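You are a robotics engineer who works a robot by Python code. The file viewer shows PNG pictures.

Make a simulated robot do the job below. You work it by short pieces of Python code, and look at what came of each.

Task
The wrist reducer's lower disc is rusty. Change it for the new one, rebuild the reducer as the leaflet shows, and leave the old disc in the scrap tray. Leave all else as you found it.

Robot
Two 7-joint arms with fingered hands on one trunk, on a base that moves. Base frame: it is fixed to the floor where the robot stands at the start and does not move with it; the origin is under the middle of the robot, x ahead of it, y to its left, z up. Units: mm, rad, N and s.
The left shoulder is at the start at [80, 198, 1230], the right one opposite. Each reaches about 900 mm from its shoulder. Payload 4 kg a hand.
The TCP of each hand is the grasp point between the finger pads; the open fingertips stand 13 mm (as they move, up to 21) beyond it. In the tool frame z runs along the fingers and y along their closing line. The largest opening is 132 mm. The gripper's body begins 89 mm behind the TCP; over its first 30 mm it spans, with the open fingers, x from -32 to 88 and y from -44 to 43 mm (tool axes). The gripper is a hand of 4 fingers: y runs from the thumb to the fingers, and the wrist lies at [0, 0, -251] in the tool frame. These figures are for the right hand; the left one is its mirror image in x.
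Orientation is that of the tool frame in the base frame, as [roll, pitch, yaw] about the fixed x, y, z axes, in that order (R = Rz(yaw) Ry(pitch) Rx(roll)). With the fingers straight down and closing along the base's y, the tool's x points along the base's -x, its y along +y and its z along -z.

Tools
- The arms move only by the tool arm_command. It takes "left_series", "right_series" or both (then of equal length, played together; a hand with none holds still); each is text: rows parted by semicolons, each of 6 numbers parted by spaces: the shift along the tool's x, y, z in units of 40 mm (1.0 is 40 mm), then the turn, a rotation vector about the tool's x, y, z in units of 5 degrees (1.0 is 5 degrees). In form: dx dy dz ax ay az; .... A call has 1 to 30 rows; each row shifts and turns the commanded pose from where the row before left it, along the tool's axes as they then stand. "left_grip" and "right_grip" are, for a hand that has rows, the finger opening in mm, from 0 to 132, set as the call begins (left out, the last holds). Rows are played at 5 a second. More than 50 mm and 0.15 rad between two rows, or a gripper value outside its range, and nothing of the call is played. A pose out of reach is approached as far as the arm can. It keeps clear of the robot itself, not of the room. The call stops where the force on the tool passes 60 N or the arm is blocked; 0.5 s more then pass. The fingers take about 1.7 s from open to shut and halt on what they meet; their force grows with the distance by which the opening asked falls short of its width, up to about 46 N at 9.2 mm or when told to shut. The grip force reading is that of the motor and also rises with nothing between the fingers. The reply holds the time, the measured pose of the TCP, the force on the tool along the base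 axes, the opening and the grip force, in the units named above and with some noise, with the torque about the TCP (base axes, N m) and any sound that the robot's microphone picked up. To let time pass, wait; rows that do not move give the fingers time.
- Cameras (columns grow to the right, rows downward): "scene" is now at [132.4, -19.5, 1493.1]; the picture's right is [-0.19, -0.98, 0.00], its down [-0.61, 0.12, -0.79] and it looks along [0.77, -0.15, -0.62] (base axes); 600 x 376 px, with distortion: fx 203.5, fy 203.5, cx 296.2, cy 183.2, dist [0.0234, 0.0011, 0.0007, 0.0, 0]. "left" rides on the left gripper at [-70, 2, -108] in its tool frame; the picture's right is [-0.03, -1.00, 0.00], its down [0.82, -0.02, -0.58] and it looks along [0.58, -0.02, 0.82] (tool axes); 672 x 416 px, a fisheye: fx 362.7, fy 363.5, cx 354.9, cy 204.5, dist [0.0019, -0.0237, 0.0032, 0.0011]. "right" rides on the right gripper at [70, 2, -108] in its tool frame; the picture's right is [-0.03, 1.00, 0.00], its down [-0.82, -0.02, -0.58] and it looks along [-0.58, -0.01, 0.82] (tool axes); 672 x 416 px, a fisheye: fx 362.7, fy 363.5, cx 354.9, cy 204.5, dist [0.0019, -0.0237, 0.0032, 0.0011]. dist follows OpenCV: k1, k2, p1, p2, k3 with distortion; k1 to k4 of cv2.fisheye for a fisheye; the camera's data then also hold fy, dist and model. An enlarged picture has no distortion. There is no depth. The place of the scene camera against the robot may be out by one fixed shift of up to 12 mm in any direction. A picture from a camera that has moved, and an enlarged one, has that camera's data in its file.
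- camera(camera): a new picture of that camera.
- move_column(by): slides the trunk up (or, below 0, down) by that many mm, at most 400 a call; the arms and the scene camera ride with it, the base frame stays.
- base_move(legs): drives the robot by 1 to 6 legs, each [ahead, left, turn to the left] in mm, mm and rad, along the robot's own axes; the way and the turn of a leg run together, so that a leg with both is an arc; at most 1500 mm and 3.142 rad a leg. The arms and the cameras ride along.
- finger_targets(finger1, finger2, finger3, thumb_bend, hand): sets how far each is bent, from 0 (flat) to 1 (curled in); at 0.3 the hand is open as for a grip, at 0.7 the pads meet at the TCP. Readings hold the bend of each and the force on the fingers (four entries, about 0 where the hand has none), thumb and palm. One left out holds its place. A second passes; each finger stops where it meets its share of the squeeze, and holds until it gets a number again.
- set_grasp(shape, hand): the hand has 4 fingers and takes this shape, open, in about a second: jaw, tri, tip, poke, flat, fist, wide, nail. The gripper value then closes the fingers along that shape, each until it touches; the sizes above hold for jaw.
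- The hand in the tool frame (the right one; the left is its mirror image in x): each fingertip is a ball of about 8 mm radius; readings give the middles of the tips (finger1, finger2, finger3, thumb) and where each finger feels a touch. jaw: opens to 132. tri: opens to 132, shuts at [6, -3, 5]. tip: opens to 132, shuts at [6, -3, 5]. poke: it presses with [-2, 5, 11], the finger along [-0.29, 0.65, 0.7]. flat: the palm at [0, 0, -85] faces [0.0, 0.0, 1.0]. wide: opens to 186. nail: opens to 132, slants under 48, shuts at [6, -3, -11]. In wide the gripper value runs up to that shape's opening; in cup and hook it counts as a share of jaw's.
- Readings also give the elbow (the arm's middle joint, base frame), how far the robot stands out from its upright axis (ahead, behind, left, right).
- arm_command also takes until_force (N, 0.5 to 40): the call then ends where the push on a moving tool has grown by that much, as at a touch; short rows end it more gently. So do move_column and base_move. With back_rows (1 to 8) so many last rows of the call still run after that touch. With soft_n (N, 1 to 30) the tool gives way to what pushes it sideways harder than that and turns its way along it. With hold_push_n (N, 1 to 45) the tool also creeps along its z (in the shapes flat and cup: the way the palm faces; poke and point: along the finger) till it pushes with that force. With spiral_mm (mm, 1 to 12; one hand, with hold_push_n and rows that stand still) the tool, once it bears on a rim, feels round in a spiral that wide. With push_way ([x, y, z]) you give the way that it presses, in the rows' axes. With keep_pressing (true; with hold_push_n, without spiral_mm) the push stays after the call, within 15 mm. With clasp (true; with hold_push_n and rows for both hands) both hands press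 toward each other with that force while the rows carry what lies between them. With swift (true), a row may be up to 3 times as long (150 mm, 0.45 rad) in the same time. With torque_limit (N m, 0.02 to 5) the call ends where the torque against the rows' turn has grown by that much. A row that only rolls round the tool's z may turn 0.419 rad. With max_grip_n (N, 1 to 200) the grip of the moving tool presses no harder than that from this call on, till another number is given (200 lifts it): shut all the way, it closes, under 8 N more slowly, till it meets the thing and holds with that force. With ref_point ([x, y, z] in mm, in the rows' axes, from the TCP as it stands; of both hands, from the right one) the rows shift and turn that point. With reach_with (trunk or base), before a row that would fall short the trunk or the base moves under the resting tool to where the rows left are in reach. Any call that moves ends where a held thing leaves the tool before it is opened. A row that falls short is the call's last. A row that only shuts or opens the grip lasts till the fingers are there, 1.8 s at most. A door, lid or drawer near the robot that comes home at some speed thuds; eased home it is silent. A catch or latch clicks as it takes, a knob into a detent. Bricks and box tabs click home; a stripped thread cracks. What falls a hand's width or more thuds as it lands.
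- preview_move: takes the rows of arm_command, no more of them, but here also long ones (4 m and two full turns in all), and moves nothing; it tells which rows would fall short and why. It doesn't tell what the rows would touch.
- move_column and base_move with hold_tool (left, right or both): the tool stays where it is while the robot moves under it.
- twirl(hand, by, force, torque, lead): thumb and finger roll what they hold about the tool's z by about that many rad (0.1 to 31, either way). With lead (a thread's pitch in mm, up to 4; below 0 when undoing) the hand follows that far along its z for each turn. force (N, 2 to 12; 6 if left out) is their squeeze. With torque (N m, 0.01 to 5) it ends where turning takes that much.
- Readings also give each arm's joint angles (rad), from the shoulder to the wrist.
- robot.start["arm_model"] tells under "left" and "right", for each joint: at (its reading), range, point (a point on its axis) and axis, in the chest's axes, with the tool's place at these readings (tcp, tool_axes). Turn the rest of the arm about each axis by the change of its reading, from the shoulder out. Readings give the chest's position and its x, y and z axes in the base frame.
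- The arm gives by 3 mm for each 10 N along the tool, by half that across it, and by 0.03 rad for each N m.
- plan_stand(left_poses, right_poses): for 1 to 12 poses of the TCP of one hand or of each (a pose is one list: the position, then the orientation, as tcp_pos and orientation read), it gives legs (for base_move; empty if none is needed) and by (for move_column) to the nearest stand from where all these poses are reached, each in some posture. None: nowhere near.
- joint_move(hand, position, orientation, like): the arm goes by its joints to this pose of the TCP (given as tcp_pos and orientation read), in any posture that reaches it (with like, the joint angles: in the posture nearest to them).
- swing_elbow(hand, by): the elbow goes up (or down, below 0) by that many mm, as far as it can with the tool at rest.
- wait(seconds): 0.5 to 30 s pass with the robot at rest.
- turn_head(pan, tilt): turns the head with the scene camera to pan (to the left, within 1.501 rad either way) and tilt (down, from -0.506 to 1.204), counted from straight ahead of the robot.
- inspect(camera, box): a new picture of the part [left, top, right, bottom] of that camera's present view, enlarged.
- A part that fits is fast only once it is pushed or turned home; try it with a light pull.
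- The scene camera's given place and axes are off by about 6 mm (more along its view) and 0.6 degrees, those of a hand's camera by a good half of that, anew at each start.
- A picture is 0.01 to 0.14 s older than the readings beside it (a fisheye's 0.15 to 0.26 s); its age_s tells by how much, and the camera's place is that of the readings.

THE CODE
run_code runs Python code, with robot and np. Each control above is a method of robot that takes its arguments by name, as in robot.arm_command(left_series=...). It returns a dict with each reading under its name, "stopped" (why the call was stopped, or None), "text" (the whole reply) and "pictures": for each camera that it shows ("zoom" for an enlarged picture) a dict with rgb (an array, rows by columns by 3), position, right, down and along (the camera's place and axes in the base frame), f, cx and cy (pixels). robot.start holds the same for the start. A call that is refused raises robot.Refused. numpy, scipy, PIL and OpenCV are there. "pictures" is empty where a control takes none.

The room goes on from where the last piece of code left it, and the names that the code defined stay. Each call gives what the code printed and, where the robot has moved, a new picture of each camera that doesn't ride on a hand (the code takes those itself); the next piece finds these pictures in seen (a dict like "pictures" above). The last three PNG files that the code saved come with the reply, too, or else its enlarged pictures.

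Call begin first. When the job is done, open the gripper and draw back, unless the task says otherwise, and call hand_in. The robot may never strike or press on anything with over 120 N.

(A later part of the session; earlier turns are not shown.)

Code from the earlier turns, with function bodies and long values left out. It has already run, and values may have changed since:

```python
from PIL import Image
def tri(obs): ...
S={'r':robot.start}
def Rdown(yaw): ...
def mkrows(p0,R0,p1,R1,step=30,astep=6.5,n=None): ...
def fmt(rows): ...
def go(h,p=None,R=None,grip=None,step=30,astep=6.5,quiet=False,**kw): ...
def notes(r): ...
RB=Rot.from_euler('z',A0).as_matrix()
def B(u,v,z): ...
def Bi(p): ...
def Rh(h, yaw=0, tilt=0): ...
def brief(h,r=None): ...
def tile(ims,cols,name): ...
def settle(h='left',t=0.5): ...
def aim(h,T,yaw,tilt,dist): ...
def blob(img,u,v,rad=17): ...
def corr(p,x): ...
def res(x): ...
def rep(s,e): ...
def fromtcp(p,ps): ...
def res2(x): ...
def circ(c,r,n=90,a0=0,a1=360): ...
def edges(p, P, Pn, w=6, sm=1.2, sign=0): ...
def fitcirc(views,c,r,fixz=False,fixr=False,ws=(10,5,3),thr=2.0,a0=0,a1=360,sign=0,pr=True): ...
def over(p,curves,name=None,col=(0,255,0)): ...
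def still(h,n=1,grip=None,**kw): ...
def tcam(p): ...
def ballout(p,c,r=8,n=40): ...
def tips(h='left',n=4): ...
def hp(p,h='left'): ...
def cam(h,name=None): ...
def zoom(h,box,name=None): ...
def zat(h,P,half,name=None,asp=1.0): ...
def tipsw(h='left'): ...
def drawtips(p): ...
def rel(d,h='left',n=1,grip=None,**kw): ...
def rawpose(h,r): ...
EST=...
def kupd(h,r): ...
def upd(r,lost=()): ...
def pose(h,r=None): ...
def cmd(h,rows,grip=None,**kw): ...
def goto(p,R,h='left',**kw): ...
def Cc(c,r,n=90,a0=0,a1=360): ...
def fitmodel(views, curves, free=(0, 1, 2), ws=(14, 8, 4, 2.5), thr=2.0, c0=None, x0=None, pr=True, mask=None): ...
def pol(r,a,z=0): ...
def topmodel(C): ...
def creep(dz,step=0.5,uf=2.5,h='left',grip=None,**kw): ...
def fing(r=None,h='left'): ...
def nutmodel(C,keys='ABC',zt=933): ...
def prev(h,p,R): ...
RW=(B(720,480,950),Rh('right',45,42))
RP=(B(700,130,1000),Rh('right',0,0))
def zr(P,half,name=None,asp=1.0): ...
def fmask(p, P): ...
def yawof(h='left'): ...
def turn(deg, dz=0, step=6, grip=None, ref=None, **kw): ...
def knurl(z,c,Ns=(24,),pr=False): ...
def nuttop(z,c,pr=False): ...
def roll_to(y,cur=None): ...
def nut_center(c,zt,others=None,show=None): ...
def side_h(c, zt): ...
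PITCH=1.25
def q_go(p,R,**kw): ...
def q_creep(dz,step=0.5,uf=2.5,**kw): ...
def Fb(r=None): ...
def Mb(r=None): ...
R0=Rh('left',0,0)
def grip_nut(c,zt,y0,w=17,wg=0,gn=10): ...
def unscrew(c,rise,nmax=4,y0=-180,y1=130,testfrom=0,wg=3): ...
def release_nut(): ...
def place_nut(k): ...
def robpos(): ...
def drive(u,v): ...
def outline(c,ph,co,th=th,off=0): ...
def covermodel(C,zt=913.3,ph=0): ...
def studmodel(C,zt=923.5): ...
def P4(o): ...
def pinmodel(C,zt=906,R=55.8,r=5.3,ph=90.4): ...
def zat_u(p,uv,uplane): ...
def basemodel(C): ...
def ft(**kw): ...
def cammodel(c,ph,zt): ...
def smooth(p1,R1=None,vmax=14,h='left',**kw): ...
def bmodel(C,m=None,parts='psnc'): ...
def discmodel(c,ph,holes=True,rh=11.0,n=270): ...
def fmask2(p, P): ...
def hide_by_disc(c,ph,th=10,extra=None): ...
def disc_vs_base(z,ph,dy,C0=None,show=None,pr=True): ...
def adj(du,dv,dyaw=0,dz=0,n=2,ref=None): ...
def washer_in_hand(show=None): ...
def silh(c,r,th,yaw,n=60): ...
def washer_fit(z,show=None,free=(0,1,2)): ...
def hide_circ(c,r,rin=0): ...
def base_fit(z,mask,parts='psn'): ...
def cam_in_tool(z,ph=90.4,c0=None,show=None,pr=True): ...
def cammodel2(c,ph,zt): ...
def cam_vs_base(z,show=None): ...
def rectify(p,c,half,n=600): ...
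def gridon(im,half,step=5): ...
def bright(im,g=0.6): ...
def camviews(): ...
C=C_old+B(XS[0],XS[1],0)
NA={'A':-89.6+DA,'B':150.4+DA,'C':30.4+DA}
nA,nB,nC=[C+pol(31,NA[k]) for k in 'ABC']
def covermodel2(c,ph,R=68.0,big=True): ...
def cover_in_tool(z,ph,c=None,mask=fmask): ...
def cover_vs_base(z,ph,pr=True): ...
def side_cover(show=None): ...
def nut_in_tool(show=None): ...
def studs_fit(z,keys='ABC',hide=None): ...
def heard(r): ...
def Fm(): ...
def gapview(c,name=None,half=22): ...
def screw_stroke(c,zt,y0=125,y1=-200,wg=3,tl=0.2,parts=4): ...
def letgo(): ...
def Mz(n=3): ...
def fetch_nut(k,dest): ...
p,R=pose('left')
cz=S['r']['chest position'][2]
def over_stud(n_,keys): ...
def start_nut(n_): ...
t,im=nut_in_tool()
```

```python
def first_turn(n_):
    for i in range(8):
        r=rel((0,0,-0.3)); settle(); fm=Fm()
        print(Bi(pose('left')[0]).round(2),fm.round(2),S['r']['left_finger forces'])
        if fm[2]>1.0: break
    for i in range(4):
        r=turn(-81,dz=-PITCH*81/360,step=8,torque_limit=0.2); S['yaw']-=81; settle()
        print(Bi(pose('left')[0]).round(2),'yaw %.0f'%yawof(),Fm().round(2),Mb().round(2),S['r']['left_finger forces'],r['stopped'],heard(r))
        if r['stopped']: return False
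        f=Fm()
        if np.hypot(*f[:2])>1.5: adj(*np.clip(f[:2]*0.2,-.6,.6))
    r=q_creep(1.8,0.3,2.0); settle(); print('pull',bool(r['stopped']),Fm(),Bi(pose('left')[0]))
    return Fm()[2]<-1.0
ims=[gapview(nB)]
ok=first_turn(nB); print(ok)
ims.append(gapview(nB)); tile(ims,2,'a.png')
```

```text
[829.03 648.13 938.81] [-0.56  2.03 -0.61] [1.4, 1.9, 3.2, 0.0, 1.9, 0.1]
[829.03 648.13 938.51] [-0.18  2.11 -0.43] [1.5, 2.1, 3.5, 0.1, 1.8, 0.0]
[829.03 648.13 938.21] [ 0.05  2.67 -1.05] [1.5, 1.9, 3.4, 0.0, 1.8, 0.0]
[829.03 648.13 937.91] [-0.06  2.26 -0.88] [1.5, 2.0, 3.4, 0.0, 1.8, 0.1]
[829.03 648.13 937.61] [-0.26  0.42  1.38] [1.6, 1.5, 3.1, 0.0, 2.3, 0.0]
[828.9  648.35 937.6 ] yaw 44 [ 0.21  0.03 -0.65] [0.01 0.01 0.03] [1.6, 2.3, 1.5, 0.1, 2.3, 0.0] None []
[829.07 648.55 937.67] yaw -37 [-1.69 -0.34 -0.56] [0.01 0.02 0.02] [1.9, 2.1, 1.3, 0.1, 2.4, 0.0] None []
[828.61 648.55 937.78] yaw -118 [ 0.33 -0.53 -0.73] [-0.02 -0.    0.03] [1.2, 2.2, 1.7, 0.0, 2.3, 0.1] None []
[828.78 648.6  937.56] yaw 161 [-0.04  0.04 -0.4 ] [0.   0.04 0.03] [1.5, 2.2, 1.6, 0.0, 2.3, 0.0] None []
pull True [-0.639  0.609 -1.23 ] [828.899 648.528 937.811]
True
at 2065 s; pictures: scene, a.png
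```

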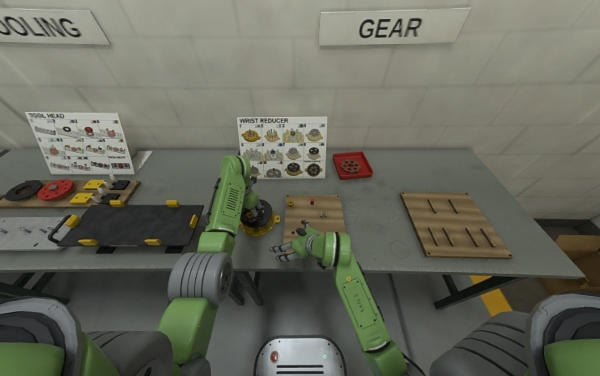

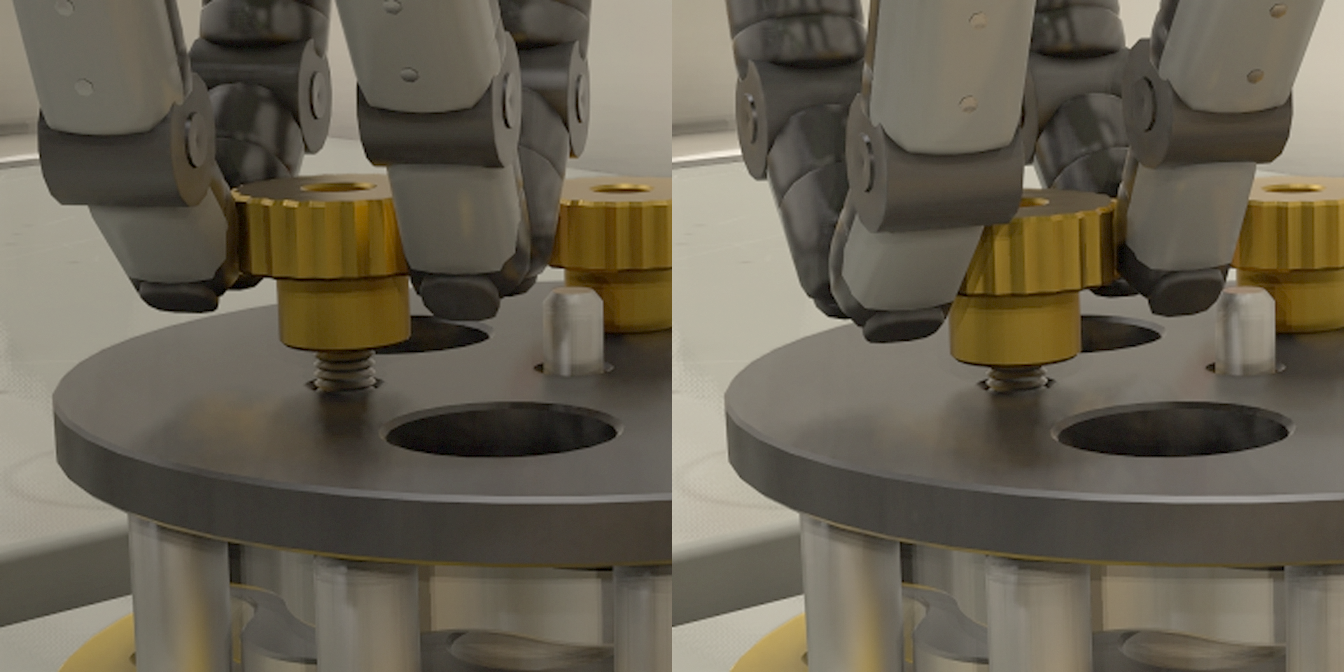

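```python
letgo(); ims=[gapview(nB)]
zt=936.8
for k in range(3):
    d,st=screw_stroke(nB,zt); zt+=PITCH*d/360
    letgo(); ims.append(gapview(nB))
    if st: break
tile([i[160:440,200:520] for i in ims],4,'a.png'); print(zt)
```

```text
fit [ 0.1  -0.06 -1.01  0.    0.    0.  ] n 158 of 180 med 0.81
   [828.06 647.42 938.15] yaw 44 [-0.66 -0.73  0.28] [0.   0.03 0.01] [1.7, 2.3, 1.9, 0.1, 3.5] None []
   [828.07 647.5  938.01] yaw -38 [-3.96  1.12  1.36] [0.03 0.06 0.05] [2.9, 1.4, 0.8, 0.1, 3.9] None []
   [828.17 647.36 937.96] yaw -119 [-0.3  -0.72  0.02] [-0.01  0.02  0.  ] [1.3, 2.9, 1.5, 0.0, 2.2] None []
   [827.96 647.26 938.  ] yaw -200 [-3.11  0.3   0.33] [-0.02 -0.    0.02] [0.8, 3.8, 1.9, 0.0, 1.9] None []
fit [ 0.48 -0.43  0.64  0.    0.    0.  ] n 160 of 180 med 0.93
   [827.88 647.24 936.63] yaw 43 [2.43 2.29 0.53] [0.02 0.04 0.01] [2.8, 4.7, 4.3, 0.0, 2.9] None []
   [827.82 647.08 936.68] yaw -38 [-0.91  1.15 -0.02] [-0.02 -0.01  0.01] [1.4, 1.3, 1.3, 0.0, 3.4] None []
   [827.73 646.7  936.22] yaw -119 [-0.21  1.58  0.53] [0.01 0.   0.01] [2.1, 2.6, 0.8, 0.0, 2.6] None []
   [827.42 646.68 935.97] yaw -200 [-0.15  2.08  0.02] [0.02 0.   0.  ] [1.9, 2.8, 1.1, 0.0, 2.2] None []
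fit [ 0.67 -0.04 -0.17  0.    0.    0.  ] n 151 of 180 med 0.83
   [829.43 648.22 936.12] yaw 44 [ 0.24 -0.59  0.12] [0.02 0.04 0.02] [2.2, 2.9, 1.9, 0.1, 3.1] None []
   [829.43 647.73 936.66] yaw -37 [-0.74 -0.61  0.04] [0.02 0.   0.02] [2.2, 3.3, 0.8, 0.0, 2.2] None []
   [828.91 647.62 936.45] yaw -119 [-1.24 -0.59 -0.35] [-0.    0.01  0.03] [2.0, 4.0, 0.9, 0.0, 2.1] None []
   [828.46 647.9  935.02] yaw -200 [-3.88  0.18  0.18] [0.02 0.01 0.05] [1.2, 4.9, 1.7, 0.1, 2.0] None []
933.4119264205074
at 2146 s; pictures: scene, a.png
```

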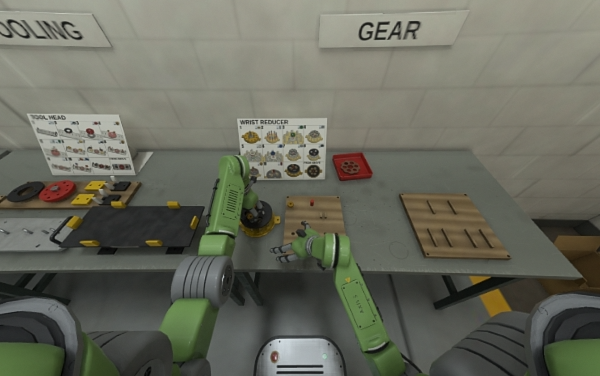

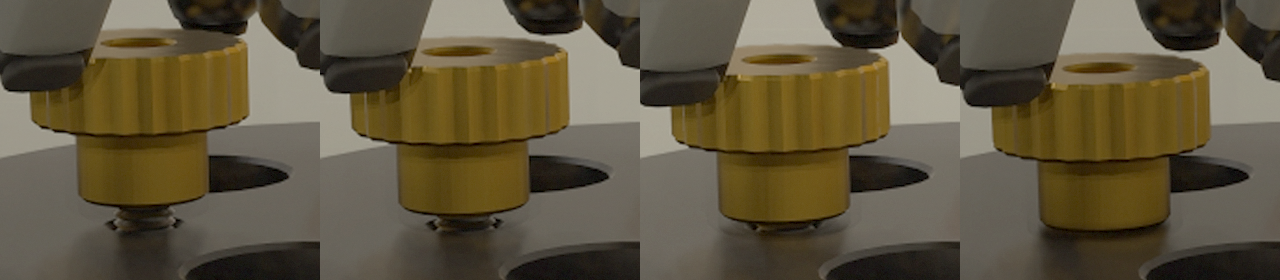

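```python
def seat_stroke(n_,zt=933.6):
    grip_nut(n_,zt,125,wg=3); fing()
    for i in range(10):
        r=turn(-32.5,dz=-PITCH*32/360,step=6,torque_limit=0.15); m1=Mb(r)[2]; m=Mz(3); S['yaw']=(yawof()+205)%360-205
        T=np.array(S['r']['left_fingertips'])[:,1]
        print('  ',Bi(pose('left')[0]).round(2),'yaw %.0f'%S['yaw'],Fm().round(2),'Mz %.3f %.3f'%(m1,m),S['r']['left_finger forces'][:5],T,r['stopped'],heard(r))
        if r['stopped'] or m>0.06: return True
    return False
st=seat_stroke(nB); print(st)
t,im=nut_in_tool()
tile([gapview(nB),im],2,'a.png')
```

```text
fit [ 0.46 -0.93  0.4   0.    0.    0.  ] n 168 of 180 med 0.82
  tips [[-18.3, 7.6, 5.3], [17.6, 7.0, 4.0], [18.5, -7.5, 5.3], [-19.3, -6.6, 4.5]] ff [4.1, 2.8, 3.3, 0.0, 2.8, 0.0] ['left_touch: [[-13.3, 5.2, 4.5], [14.1, 3.8, 3.8], [13.4, -4.0, 3.5], [-14.9, -3.1, 3.4]]']
   [829.06 647.91 935.4 ] yaw 92 [ 0.02 -0.97  1.57] Mz 0.050 0.013 [1.9, 2.2, 1.8, 0.1, 2.9] [ 8.8  8.6 -8.8 -8.4] None []
   [828.99 647.91 935.32] yaw 60 [0.33 0.24 2.38] Mz 0.040 0.020 [1.7, 2.8, 1.9, 0.0, 2.6] [ 8.8  8.6 -8.8 -8.4] None []
   [828.91 648.03 935.18] yaw 27 [3.32 0.23 1.54] Mz 0.060 0.047 [1.5, 3.9, 2.2, 0.0, 1.9] [ 8.8  8.6 -8.8 -8.1] None []
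   [828.75 648.14 935.21] yaw -5 [ 0.12 -0.26  0.4 ] Mz 0.050 0.017 [1.6, 2.7, 1.5, 0.1, 2.7] [ 8.8  8.6 -8.8 -8.1] None []
   [828.75 648.14 935.1 ] yaw -38 [ 0.53 -0.46  1.36] Mz 0.050 0.017 [1.5, 3.0, 1.7, 0.1, 2.5] [ 8.8  8.6 -8.8 -8.1] None []
   [828.75 648.14 934.99] yaw -70 [ 0.18 -0.51  0.07] Mz 0.020 0.037 [1.4, 2.9, 1.5, 0.1, 2.4] [ 8.8  8.6 -9.  -8.1] None []
   [828.43 648.3  934.99] yaw -103 [-0.05 -0.19  0.19] Mz -0.010 0.023 [0.8, 2.2, 1.7, 0.1, 2.2] [ 8.8  8.6 -9.  -7.9] None []
   [828.24 648.44 935.13] yaw -135 [-0.51 -0.78 -0.02] Mz 0.020 0.050 [1.0, 2.0, 1.3, 0.0, 1.5] [ 8.8  8.6 -9.  -7.8] None []
   [828.14 648.1  935.46] yaw -168 [-0.02 -0.38  0.45] Mz 0.070 0.070 [2.3, 3.2, 2.3, 0.0, 3.4] [ 9.3  7.  -9.4 -8.2] None []
True
nut in tool [-0.35 -0.26  3.4 ]
at 2184 s; pictures: scene, a.png
```

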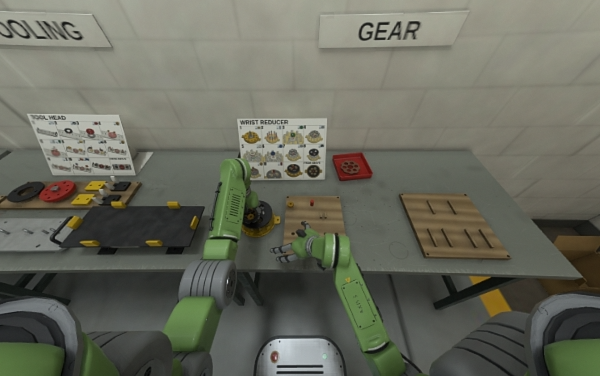

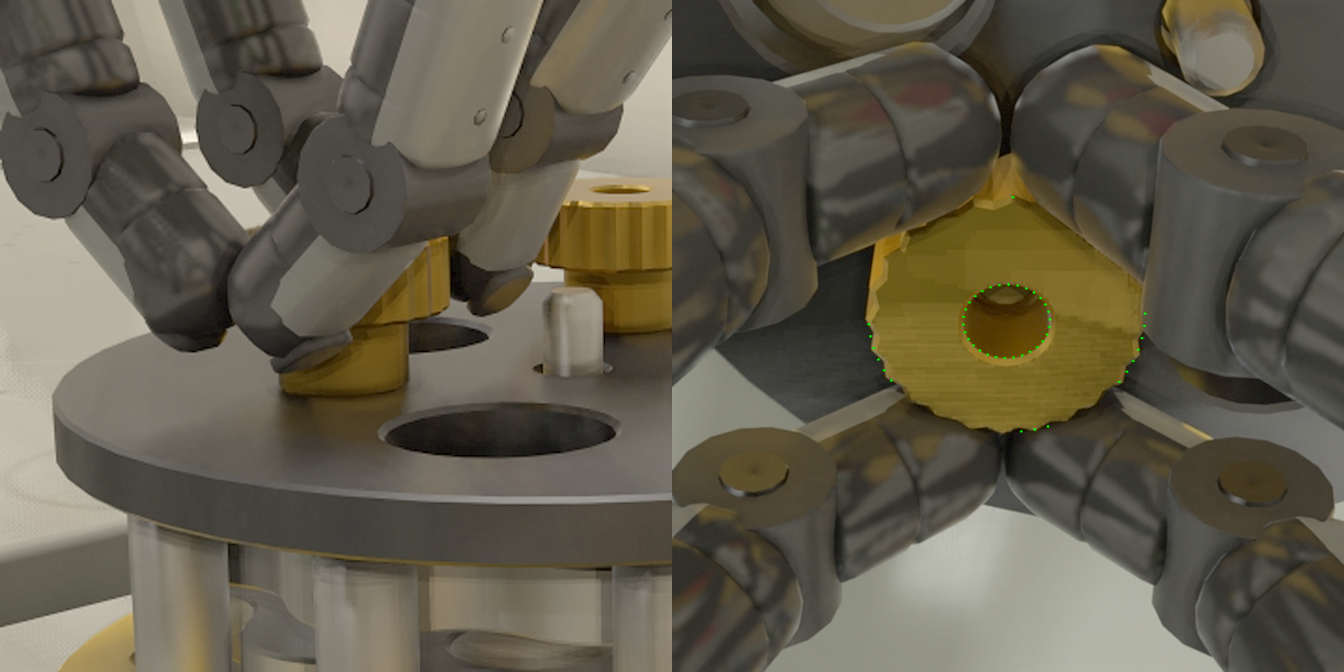

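```python
letgo()
def pinch_tight(n_,y0,maxdeg=72,target=0.22,gn=24):
    q_go(n_+[0,0,950],Rh('left',S['yaw'],0)); roll_to(y0); R=Rh('left',y0,0)
    q_go(n_+[0,0,947]-R@[18,0,0],R,grip=40); still('left',2,40); settle()
    x=nut_center(n_,933)
    if np.linalg.norm(x[:3])>3.5: raise Exception('nut not where expected')
    q_go(n_+B(x[0],x[1],943.8)-R@[18,0,0],R); r=q_creep(-9.5,1,3)
    if r['stopped']: brief('left',r); fing(); raise Exception('touched on the way down')
    still('left',5,0,max_grip_n=gn); settle(); brief('left'); fing()
    m0=Mz(2)
    for i in range(int(maxdeg/4)):
        r=turn(-4,step=2,ref=[18,0,0],torque_limit=0.35); S['yaw']-=4
        ms=[];
        for k in range(2):
            settle(); f=Fm(); d=RB.T@pose('left')[1]@[0.018,0,0]; ms.append(Mb()[2]-np.cross(d,f)[2])
        m=np.mean(ms)
        print('  yaw %.0f'%yawof(),f.round(2),'M about nut %.3f'%m,S['r']['left_finger forces'][:5],r['stopped'],heard(r))
        if r['stopped'] or m>target: break
pinch_tight(nB,12)
z=zat('left',nB+[0,0,933],90)
tile([gapview(nB),bright(z['rgb'])],2,'a.png')
```

```text
tips [[-18.8, 17.2, 5.7], [18.3, 16.8, 4.5], [17.4, -16.4, 4.7], [-18.4, -15.2, 4.9]] ff [0.0, 0.1, 0.0, 0.1, 3.3, 0.1] ['left_touch: [-, -, -, [-22.8, -18.7, 12.5]]']
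fit [-0.05 -0.64 -0.38  0.    0.    0.  ] n 176 of 180 med 0.88
left uvz [811.114 644.485 933.978] yaw 12.0 z [ 0.001  0.    -1.   ] F [ 3.136 -0.406 -1.   ] M [-0.008 -0.012 -0.01 ] w 4.9 gf 24.4 stop None
    ['stops so far: 1']
  tips [[-18.6, 6.0, 4.7], [18.2, 18.8, 4.8], [18.7, -18.2, 3.5], [-17.3, -3.9, 3.5]] ff [0.1, 22.3, 21.5, 0.1, 0.0, 0.0] ['left_touch: [-, [17.1, 14.6, 5.2], [18.1, -12.9, 3.9], -]']
  yaw 8 [ 3.55 -0.63 -0.41] M about nut 0.092 [0.0, 23.1, 21.2, 0.0, 0.1] None []
  yaw 4 [ 0.1  -0.57 -0.5 ] M about nut 0.095 [0.0, 22.1, 21.7, 0.1, 0.0] None []
  yaw 0 [-0.1  -2.92 -0.65] M about nut 0.101 [0.1, 23.2, 20.5, 0.0, 0.0] None []
  yaw -4 [-0.28 -1.82 -1.18] M about nut 0.084 [0.0, 22.6, 21.0, 0.0, 0.1] None []
  yaw -8 [-0.15 -1.94 -1.26] M about nut 0.124 [0.0, 22.5, 21.0, 0.0, 0.0] None []
  yaw -12 [ 0.02 -0.84 -0.16] M about nut 0.124 [0.0, 22.3, 21.2, 0.0, 0.0] None []
  yaw -16 [ 0.07 -0.77 -1.09] M about nut 0.176 [0.1, 22.2, 21.4, 0.0, 0.0] None []
  yaw -20 [-1.2  -1.93 -1.29] M about nut 0.158 [0.1, 23.2, 20.8, 0.0, 0.0] None []
  yaw -24 [ 0.28 -0.79 -0.95] M about nut 0.170 [0.0, 22.4, 21.7, 0.0, 0.1] None []
  yaw -28 [ 0.62 -1.22  1.23] M about nut 0.212 [0.0, 22.8, 21.8, 0.0, 0.0] None []
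  yaw -32 [ 0.54 -0.48 -0.42] M about nut 0.210 [0.0, 22.7, 22.1, 0.0, 0.0] None []
  yaw -36 [ 0.19 -1.08 -0.73] M about nut 0.220 [0.0, 22.8, 22.0, 0.1, 0.1] None []
at 2223 s; pictures: scene, a.png
```

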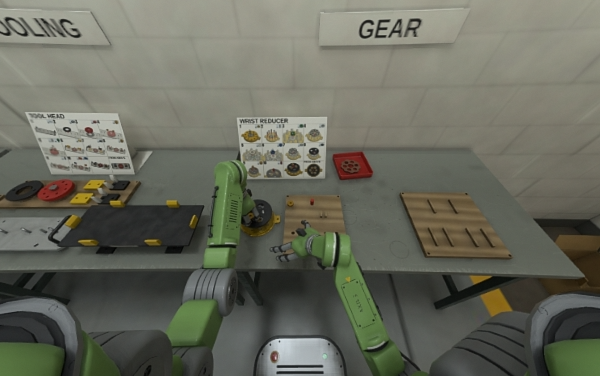

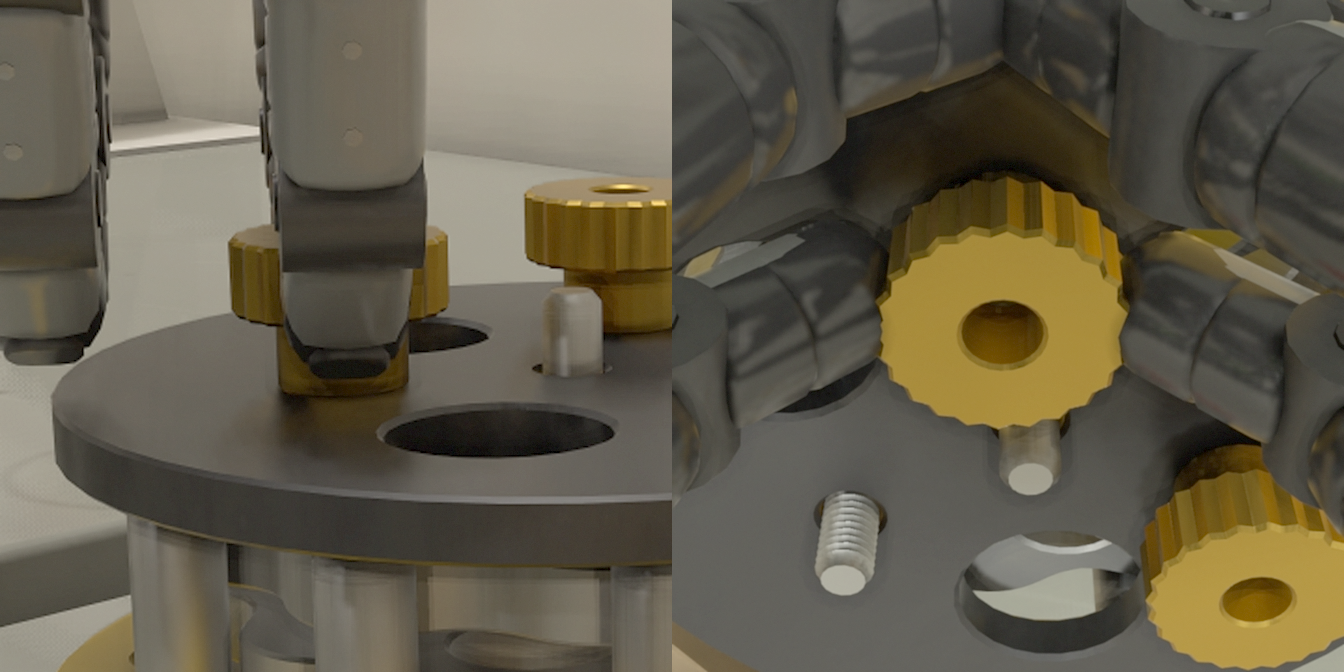

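```python
still('left',3,38); settle(); fing(); print(Fm())
r=q_creep(16,1.5,4); print(bool(r['stopped'])); rel((0,0,18),n=3); settle(); brief('left')
S['yaw']=yawof(); roll_to(0); still('left',2,17,max_grip_n=10)
r=go('right',RP[0]+B(0,10,0),RP[1],step=14,astep=3.5)
t,im=fetch_nut('A',nA); Image.fromarray(im).save('a.png')
```

```text
tips [[-18.5, 27.0, 5.4], [18.4, 27.7, 5.2], [17.7, -26.0, 5.7], [-18.8, -26.6, 5.0]] ff [0.1, 0.0, 0.0, 0.1, 0.0, 0.0] []
[ 0.222  0.43  -0.13 ]
False
left uvz [814.157 659.249 967.528] yaw -35.8 z [-0.001  0.002 -1.   ] F [ 0.314 -0.041 -0.4  ] M [-0.002  0.01  -0.01 ] w 38.1 gf 0.1 stop None
    ['stops so far: 1']
right uvz [ 699.826  138.92  1000.083] yaw 0.2 z [-0.003  0.002 -1.   ] F [-0.488  0.414 -0.2  ] M [-0.012  0.008 -0.01 ] w 131.8 gf 0.1 stop None
    ['stops so far: 1']
left uvz [922.249 495.425 968.062] yaw -0.1 z [-0.001  0.002 -1.   ] F [ 0.548 -0.199 -0.4  ] M [ 0.037 -0.034  0.01 ] w 16.8 gf 0.0 stop None
    ['stops so far: 1']
fit [ 0.56 -3.4   0.26  0.    0.    0.  ] n 136 of 180 med 1.67
left uvz [922.029 491.76  890.544] yaw 0.0 z [-0.    -0.001 -1.   ] F [-0.39   0.433 -0.4  ] M [ 0.039  0.008 -0.01 ] w 3.4 gf 4.3 stop None
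    ['stops so far: 1']
  tips [[-17.4, 6.4, 3.9], [17.8, 5.6, 4.5], [17.9, -8.7, 4.1], [-19.2, -7.3, 3.4]] ff [6.9, 5.2, 5.4, 0.0, 5.0, 0.0] ['left_touch: [[-14.8, 1.8, 4.7], [14.9, 2.9, 3.8], [13.8, -4.3, 3.7], [-15.9, -3.8, 4.0]]']
  tips [[-18.0, 8.1, 4.8], [17.8, 9.0, 5.3], [18.1, -8.9, 3.7], [-19.3, -9.0, 4.8]] ff [1.8, 1.9, 1.6, 0.1, 1.7, 0.0] ['left_touch: [[-12.5, 6.0, 5.1], [12.0, 4.4, 5.3], [12.0, -5.6, 4.5], [-13.1, -6.5, 4.7]]']
nut in tool [-0.69 -0.29  2.4 ]
at 2253 s; pictures: scene, a.png
```

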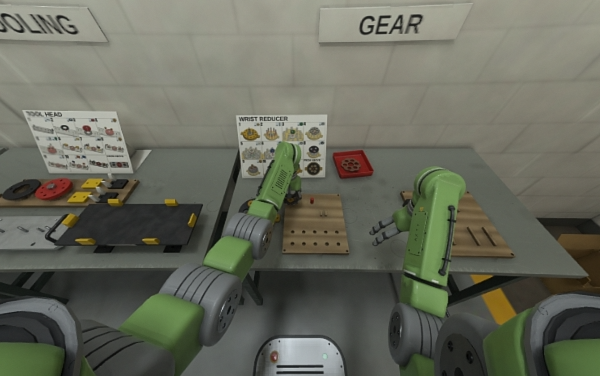

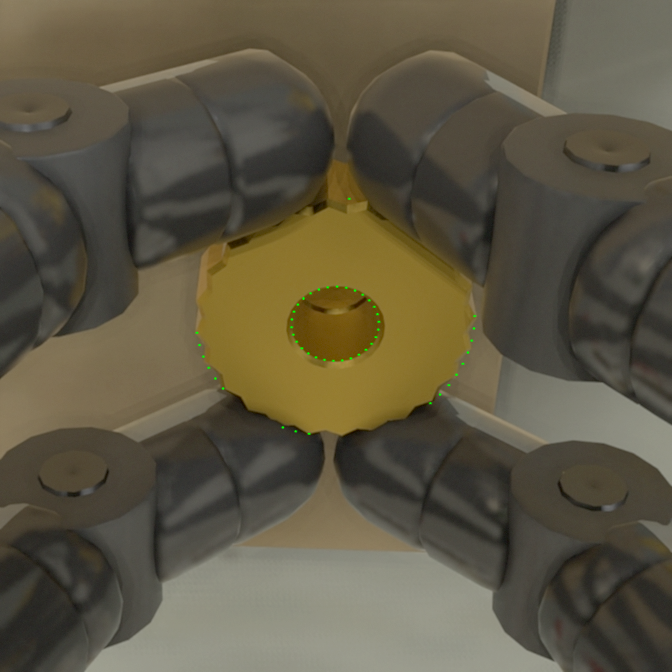

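```python
p,R=pose('left'); smooth(p+[0,0,62],R,vmax=10); fing()
over_stud(nA,'A')
```

```text
left uvz [922.468 491.177 968.618] yaw 0.0 z [-0.    -0.002 -1.   ] F [-0.725  0.062 -0.8  ] M [-0.033  0.014  0.01 ] w 2.9 gf 1.0 stop None
    ['stops so far: 1']
  tips [[-18.0, 8.1, 4.8], [17.8, 9.0, 5.3], [18.1, -8.9, 3.7], [-19.3, -9.0, 4.8]] ff [1.8, 1.9, 1.6, 0.0, 1.7, 0.0] ['left_touch: [[-12.2, 6.5, 5.6], [11.8, 5.0, 4.1], [12.0, -6.4, 5.6], [-13.4, -6.6, 5.1]]']
left uvz [857.694 602.593 966.568] yaw 0.0 z [ 0.    -0.001 -1.   ] F [-0.781  0.866 -0.9  ] M [ 0.022 -0.006 -0.01 ] w 2.9 gf 1.1 stop None
    ['stops so far: 1']
  tips [[-18.0, 8.1, 4.8], [17.8, 9.0, 5.3], [18.1, -8.9, 3.7], [-19.3, -9.0, 4.8]] ff [1.6, 1.9, 1.6, 0.0, 1.7, 0.1] ['left_touch: [[-11.6, 5.5, 5.5], [11.8, 5.0, 5.1], [12.2, -6.1, 4.8], [-13.5, -6.2, 5.0]]']
right uvz [720.416 481.37  951.004] yaw 44.7 z [ 0.478  0.471 -0.741] F [0.373 0.175 0.2  ] M [0.   0.   0.04] w 131.8 gf 0.1 stop None
    ['stops so far: 1']
left uvz [857.111 602.495 948.839] yaw 125.0 z [-0.001 -0.001 -1.   ] F [-0.213  0.57  -0.7  ] M [ 0.012 -0.008 -0.02 ] w 3.2 gf 1.3 stop None
    ['stops so far: 1']
fit [ 1.28  0.92 -0.73  0.    0.    0.  ] n 163 of 388 med 0.26
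nut in tool [ 0.42 -0.47  4.07]
nut - stud [ -2.3   -1.27 944.77]
at 2272 s; pictures: scene, a.png
```

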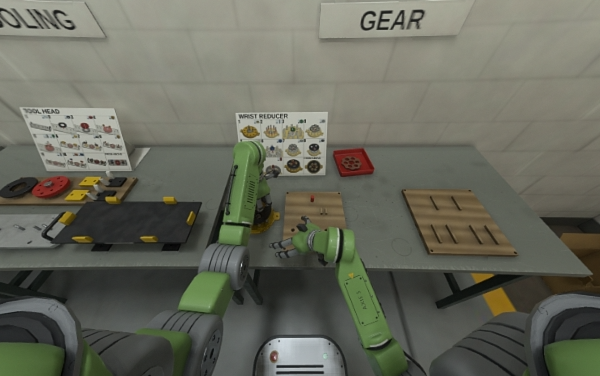

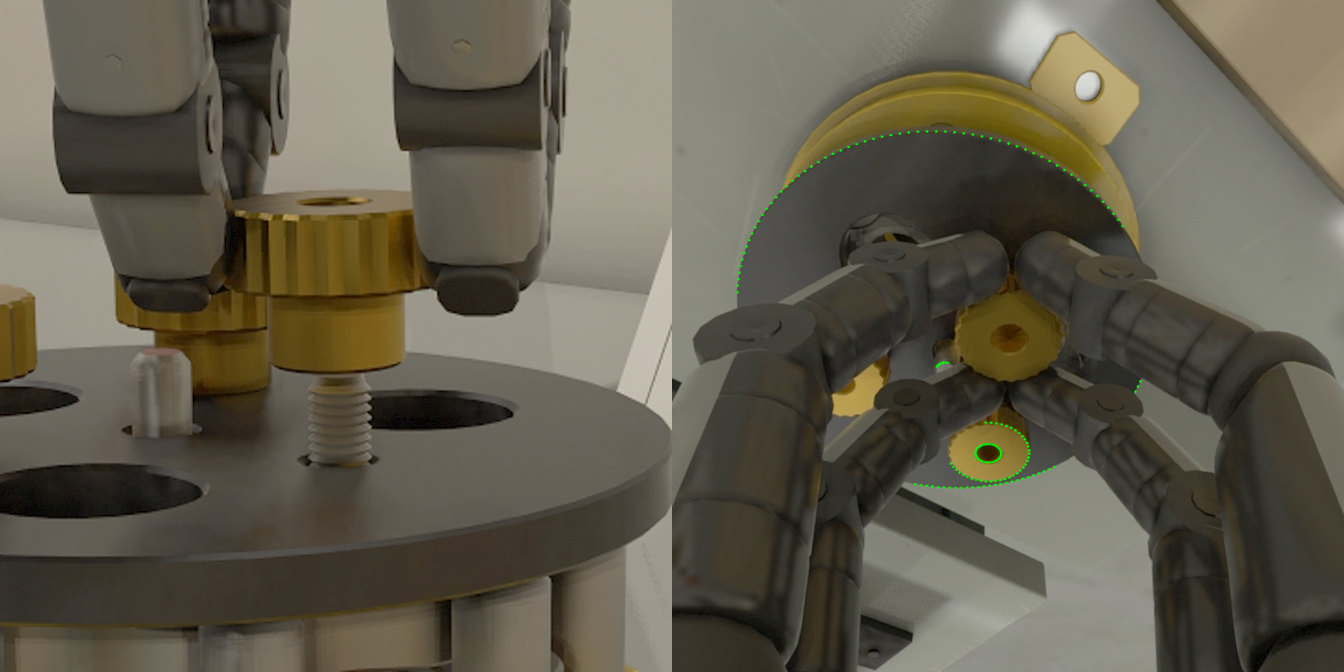

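```python
adj(2.0,1.4,dz=0.3)
def nut_vs_stud(n_,keys):
    z=zat('left',n_+[0,0,930],190)
    tp,tR=z['tcp']; m=hide_circ(tp-[0,0,8],15)
    M=[Cc(C+[0,0,923.6],2.8,24)]+[Cc(C+pol(31,NA[k],924.1),2.95,24) for k in keys]+[k for k in nutmodel(C,''.join(k for k in 'ABC' if k not in keys))]+[Cc(C+[0,0,912.8],68,180)]
    x,cv=fitmodel(z,M,free=(0,1,2),c0=C,mask=m,ws=(10,6,4,3),thr=1.2)
    t,_=nut_in_tool(); d=Bi(tp+tR@t-n_-B(x[0],x[1],0)); print('nut - stud',d.round(2)); return d
d=nut_vs_stud(nA,'A')
if np.hypot(*d[:2])<1.2:
    f=start_nut(nA)
t,im=nut_in_tool()
tile([gapview(nA),im],2,'a.png')
```

```text
fit [ 0.87  0.42 -1.33  0.    0.    0.  ] n 161 of 388 med 0.25
nut in tool [ 0.5  -0.46  4.17]
nut - stud [ -0.21   0.89 944.93]
[858.82 604.07 947.86] [ 0.17  0.08 -0.62] [1.7, 1.9, 1.5, 0.0, 1.7, 0.0] False
[858.7  604.2  946.41] [-0.1  -0.04 -0.46] [1.6, 1.8, 1.5, 0.0, 1.8, 0.0] False
[858.76 603.85 945.16] [-0.52  0.2  -1.03] [1.6, 1.9, 1.6, 0.0, 1.6, 0.0] False
[858.75 603.73 943.47] [-0.18 -0.14 -0.01] [1.4, 1.7, 1.6, 0.1, 1.7, 0.0] False
[858.79 603.53 942.05] [ 0.17 -0.1  -0.53] [1.6, 1.7, 1.6, 0.0, 1.7, 0.0] False
[858.85 603.5  941.93] [-0.43 -0.92 -0.6 ] [1.5, 1.5, 1.4, 0.0, 1.9, 0.0] False
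[858.93 603.66 941.42] [-0.13 -1.14 -1.15] [1.3, 1.1, 1.4, 0.0, 2.0, 0.0] False
[858.93 603.66 940.92] [-0.17 -1.23 -0.55] [1.3, 1.1, 1.4, 0.1, 2.1, 0.0] False
[858.93 603.66 940.42] [-0.15 -0.94 -0.29] [1.3, 1.0, 1.5, 0.0, 2.2, 0.0] False
nut in tool [-0.3  -1.01  3.44]
at 2286 s; pictures: scene, a.png
```

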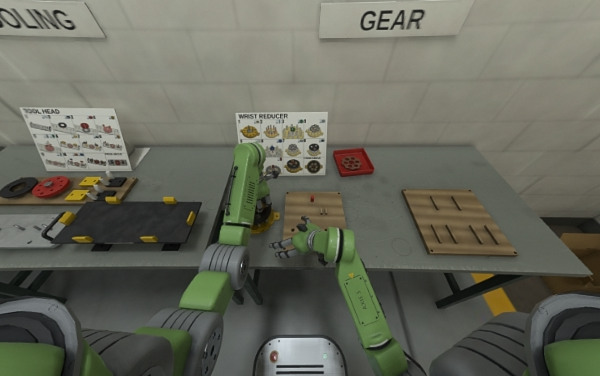

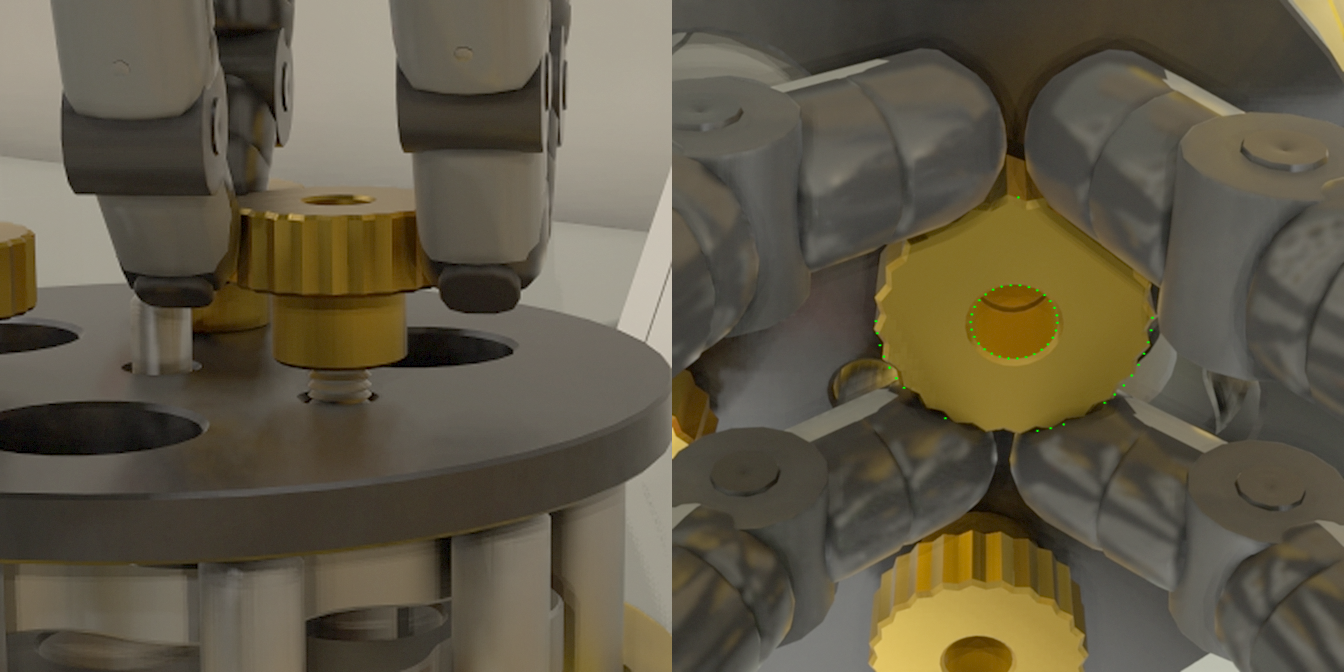

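```python
adj(-0.2,-0.4)
ims=[gapview(nA)]
ok=first_turn(nA); print(ok)
ims.append(gapview(nA)); tile(ims,2,'a.png')
```

```text
[858.79 603.47 940.4 ] [ 1.02 -0.18  1.98] [1.4, 1.4, 1.3, 0.1, 1.8, 0.0]
[858.36 602.86 940.  ] yaw 44 [-0.15 -0.54 -0.64] [ 0.01 -0.01  0.01] [1.1, 1.7, 0.7, 0.0, 2.2, 0.1] None []
[858.09 602.48 939.65] yaw -37 [-0.63 -0.39 -0.76] [-0.04 -0.03  0.04] [1.7, 2.1, 0.5, 0.0, 1.8, 0.0] None []
[857.97 602.39 939.69] yaw -118 [-0.7  -0.42 -0.76] [ 0.   -0.01  0.01] [1.4, 3.1, 0.9, 0.0, 1.9, 0.0] None []
[858.27 602.55 939.53] yaw 161 [-2.42 -0.63  0.07] [-0.01  0.03  0.04] [0.6, 3.2, 1.9, 0.1, 2.0, 0.0] None []
pull True [-0.698 -0.024 -1.39 ] [858.152 602.584 939.91 ]
True
at 2304 s; pictures: scene, a.png
```

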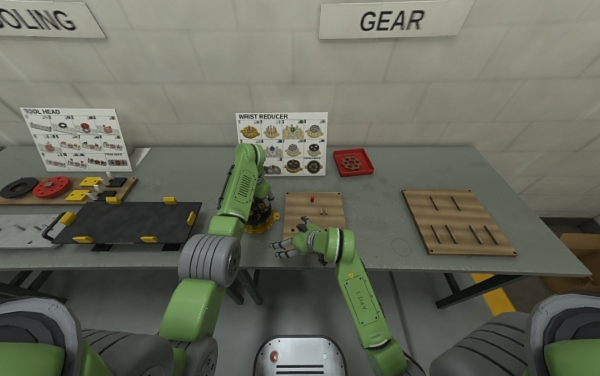

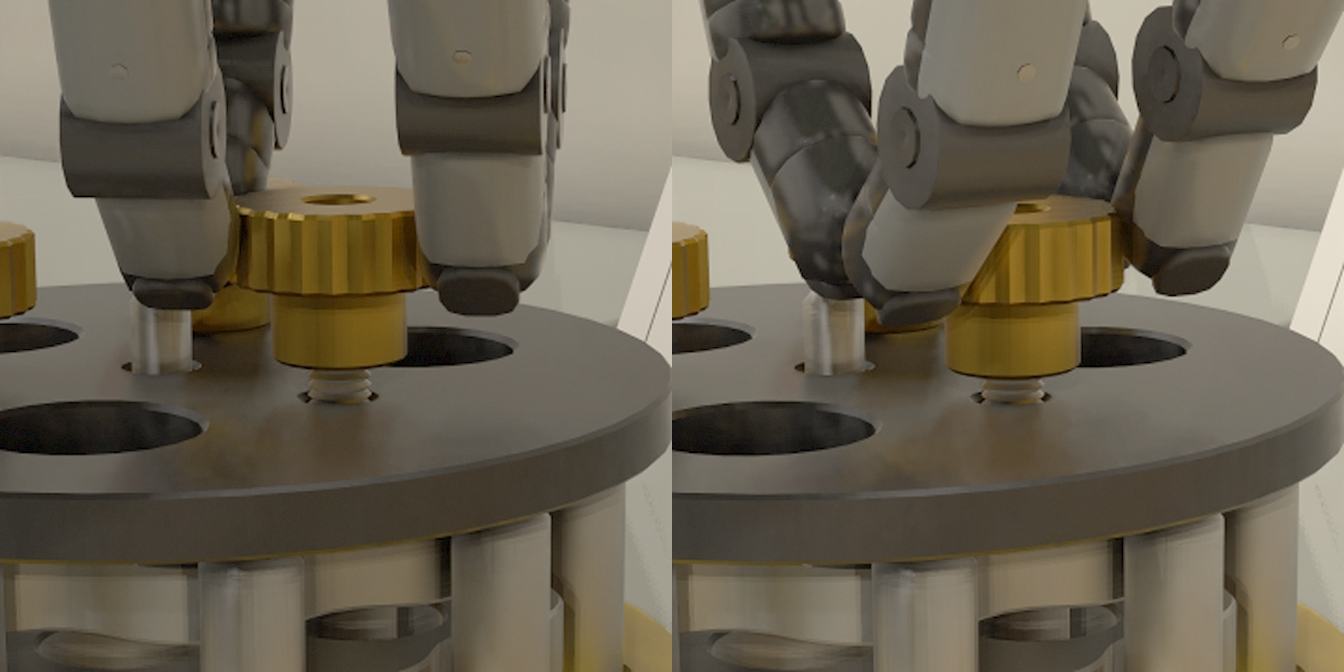

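```python
letgo(); ims=[gapview(nA)]
zt=937.0
for y0 in (125,125,95):
    d,st=screw_stroke(nA,zt,y0=y0); zt+=PITCH*d/360
    letgo(); ims.append(gapview(nA))
    if st: break
tile([i[160:440,200:520] for i in ims],4,'a.png'); print(zt)
```

```text
fit [-0.14  0.61 -1.15  0.    0.    0.  ] n 169 of 180 med 0.73
   [857.52 602.93 938.04] yaw 44 [ 0.46 -0.11  0.17] [-0.01 -0.    0.  ] [2.0, 2.9, 1.8, 0.0, 2.4] None []
   [857.4  602.44 937.9 ] yaw -38 [ 2.56 -0.36  0.08] [0.01 0.   0.02] [1.0, 3.1, 2.2, 0.0, 2.4] None []
   [857.09 602.73 937.57] yaw -119 [ 1.   -0.9   0.04] [0.   0.   0.01] [0.8, 2.2, 1.8, 0.0, 2.8] None []
   [857.39 603.94 938.04] yaw -200 [0.21 0.12 0.09] [ 0.02 -0.01  0.02] [0.8, 2.0, 1.4, 0.0, 2.7] None []
fit [ 0.25 -0.2   0.39  0.    0.    0.  ] n 156 of 180 med 0.80
   [858.72 602.36 936.44] yaw 44 [2.16 1.19 2.21] [0.02 0.   0.  ] [2.0, 2.8, 2.3, 0.0, 1.4] None []
   [858.39 602.44 936.91] yaw -38 [-0.27  0.1   0.  ] [0.02 0.02 0.06] [1.9, 2.4, 1.6, 0.0, 2.7] None []
   [858.43 602.56 936.98] yaw -119 [-0.48 -0.43  0.26] [ 0.02 -0.01  0.07] [1.7, 2.6, 1.6, 0.0, 2.2] None []
   [858.38 602.34 936.93] yaw -200 [-1.67  0.05  0.23] [0.02 0.01 0.01] [1.6, 2.9, 1.8, 0.0, 2.1] None []
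fit [ 0.11  0.11 -0.42  0.    0.    0.  ] n 149 of 180 med 1.44
   [858.07 602.34 935.01] yaw 21 [ 0.49 -0.01  0.26] [0.   0.04 0.01] [2.5, 2.6, 2.0, 0.1, 1.7] None []
   [857.68 602.44 934.83] yaw -53 [ 0.03 -0.    2.24] [ 0.   -0.01  0.07] [2.7, 2.4, 2.1, 0.0, 1.7] None []
   [857.35 602.64 934.99] yaw -126 [-0.47 -0.73 -0.05] [ 0.01 -0.01  0.05] [2.2, 2.4, 1.8, 0.1, 1.5] None []
   [857.25 602.79 934.66] yaw -200 [-0.59  0.1   1.86] [-0.    0.01  0.03] [2.2, 2.6, 1.6, 0.0, 1.5] None []
933.7179224332355
at 2384 s; pictures: scene, a.png
```

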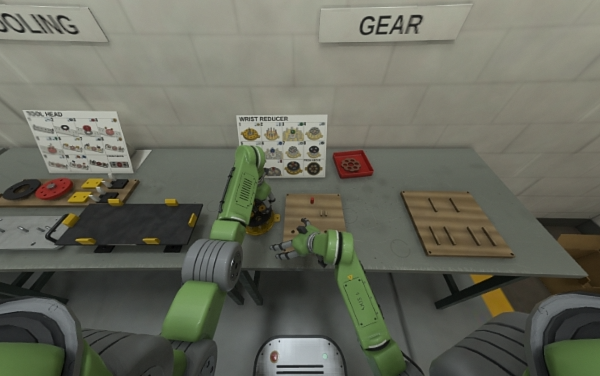

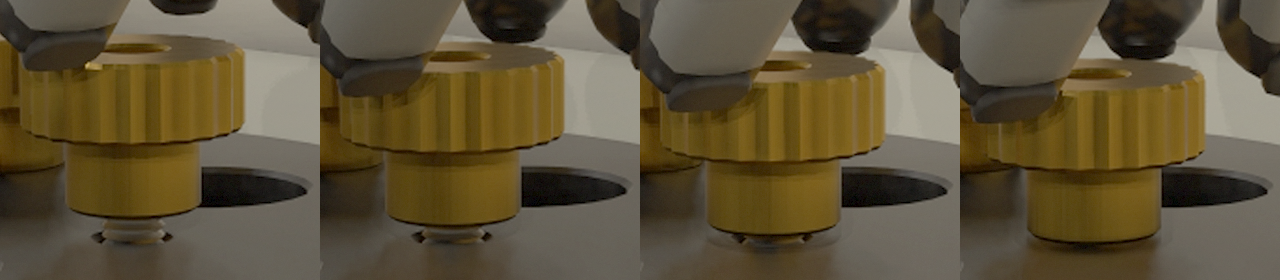

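```python
d,st=screw_stroke(nA,934.2,y0=95,y1=-190,tl=0.15); letgo(); ims=[gapview(nA)]
pinch_tight(nA,126,maxdeg=72)
ims.append(gapview(nA)); tile(ims,2,'a.png')
```

```text
fit [ 0.86 -0.16 -0.2   0.    0.    0.  ] n 159 of 180 med 1.52
   [858.32 602.7  935.55] yaw 24 [-0.66  0.04  1.55] [0.01 0.   0.06] [1.8, 2.1, 1.4, 0.0, 1.9] None []
   [858.04 602.71 935.7 ] yaw -48 [-0.35 -0.53  0.9 ] [-0.04  0.02  0.  ] [2.1, 2.0, 1.4, 0.1, 1.5] None []
   [858.22 602.66 934.85] yaw -119 [ 0.02 -0.04  1.46] [0.02 0.   0.04] [1.9, 2.6, 1.1, 0.0, 1.7] None []
   [858.08 602.83 934.72] yaw -190 [-0.28  0.15  0.79] [-0.01  0.01  0.02] [1.2, 2.8, 1.2, 0.1, 2.7] None []
fit [-0.24  0.98 -0.84  0.    0.    0.  ] n 173 of 180 med 0.80
left uvz [867.99  589.07  933.916] yaw 125.9 z [-0.     0.001 -1.   ] F [-0.902 -0.074 -1.8  ] M [-0.051  0.     0.   ] w 4.3 gf 24.2 stop None
    ['stops so far: 1']
  tips [[-18.7, 7.2, 4.1], [17.8, 17.5, 4.0], [18.1, -18.9, 5.4], [-18.0, -1.8, 3.8]] ff [0.0, 19.9, 20.9, 0.0, 0.0, 0.0] ['left_touch: [-, [18.8, 13.5, 4.4], [18.3, -13.7, 4.2], -]']
  yaw 122 [-1.35  0.11 -0.75] M about nut 0.065 [0.1, 20.5, 21.2, 0.0, 0.0] None []
  yaw 118 [-1.14 -0.45 -2.48] M about nut 0.069 [0.1, 20.7, 21.6, 0.0, 0.0] None []
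  yaw 114 [ 0.23 -1.09 -2.9 ] M about nut 0.096 [0.1, 20.9, 21.3, 0.0, 0.0] None []
  yaw 110 [-1.52 -0.35 -3.21] M about nut 0.072 [0.0, 20.3, 21.8, 0.0, 0.0] None []
  yaw 106 [-0.08 -0.21 -1.32] M about nut 0.121 [0.0, 21.2, 21.3, 0.0, 0.1] None []
  yaw 102 [ 0.81 -0.29 -0.6 ] M about nut 0.118 [0.1, 21.8, 21.2, 0.1, 0.1] None []
  yaw 98 [-0.49 -0.31 -3.27] M about nut 0.130 [0.0, 21.2, 21.9, 0.1, 0.0] None []
  yaw 94 [ 0.1  -0.47 -3.97] M about nut 0.148 [0.0, 21.8, 21.6, 0.0, 0.1] None []
  yaw 90 [-1.11 -0.99 -1.54] M about nut 0.159 [0.0, 21.2, 22.5, 0.0, 0.0] None []
  yaw 86 [ 0.42 -2.47 -3.71] M about nut 0.184 [0.0, 22.2, 21.6, 0.0, 0.0] None []
  yaw 82 [ 2.44 -1.13 -3.29] M about nut 0.187 [0.0, 23.4, 20.8, 0.0, 0.0] None []
  yaw 78 [ 1.81  2.85 -0.77] M about nut 0.042 [0.0, 21.8, 20.0, 0.0, 0.1] None []
  yaw 74 [ 2.07  4.47 -0.85] M about nut 0.110 [0.1, 21.8, 19.9, 0.1, 0.0] None []
  yaw 70 [ 1.42  6.01 -0.9 ] M about nut 0.171 [0.0, 22.4, 20.8, 0.0, 0.1] None []
  yaw 66 [ 3.51  5.83 -0.75] M about nut 0.217 [0.0, 23.7, 20.1, 0.0, 0.1] None []
  yaw 62 [ 6.19  8.43 -1.4 ] M about nut 0.101 [0.1, 22.6, 19.0, 0.0, 0.1] None []
  yaw 58 [ 7.35  8.73 -2.26] M about nut 0.145 [0.0, 23.2, 18.4, 0.0, 0.0] None []
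  yaw 54 [ 7.57  9.23 -2.98] M about nut 0.192 [0.1, 23.1, 18.4, 0.0, 0.1] None []
at 2457 s; pictures: scene, a.png
```

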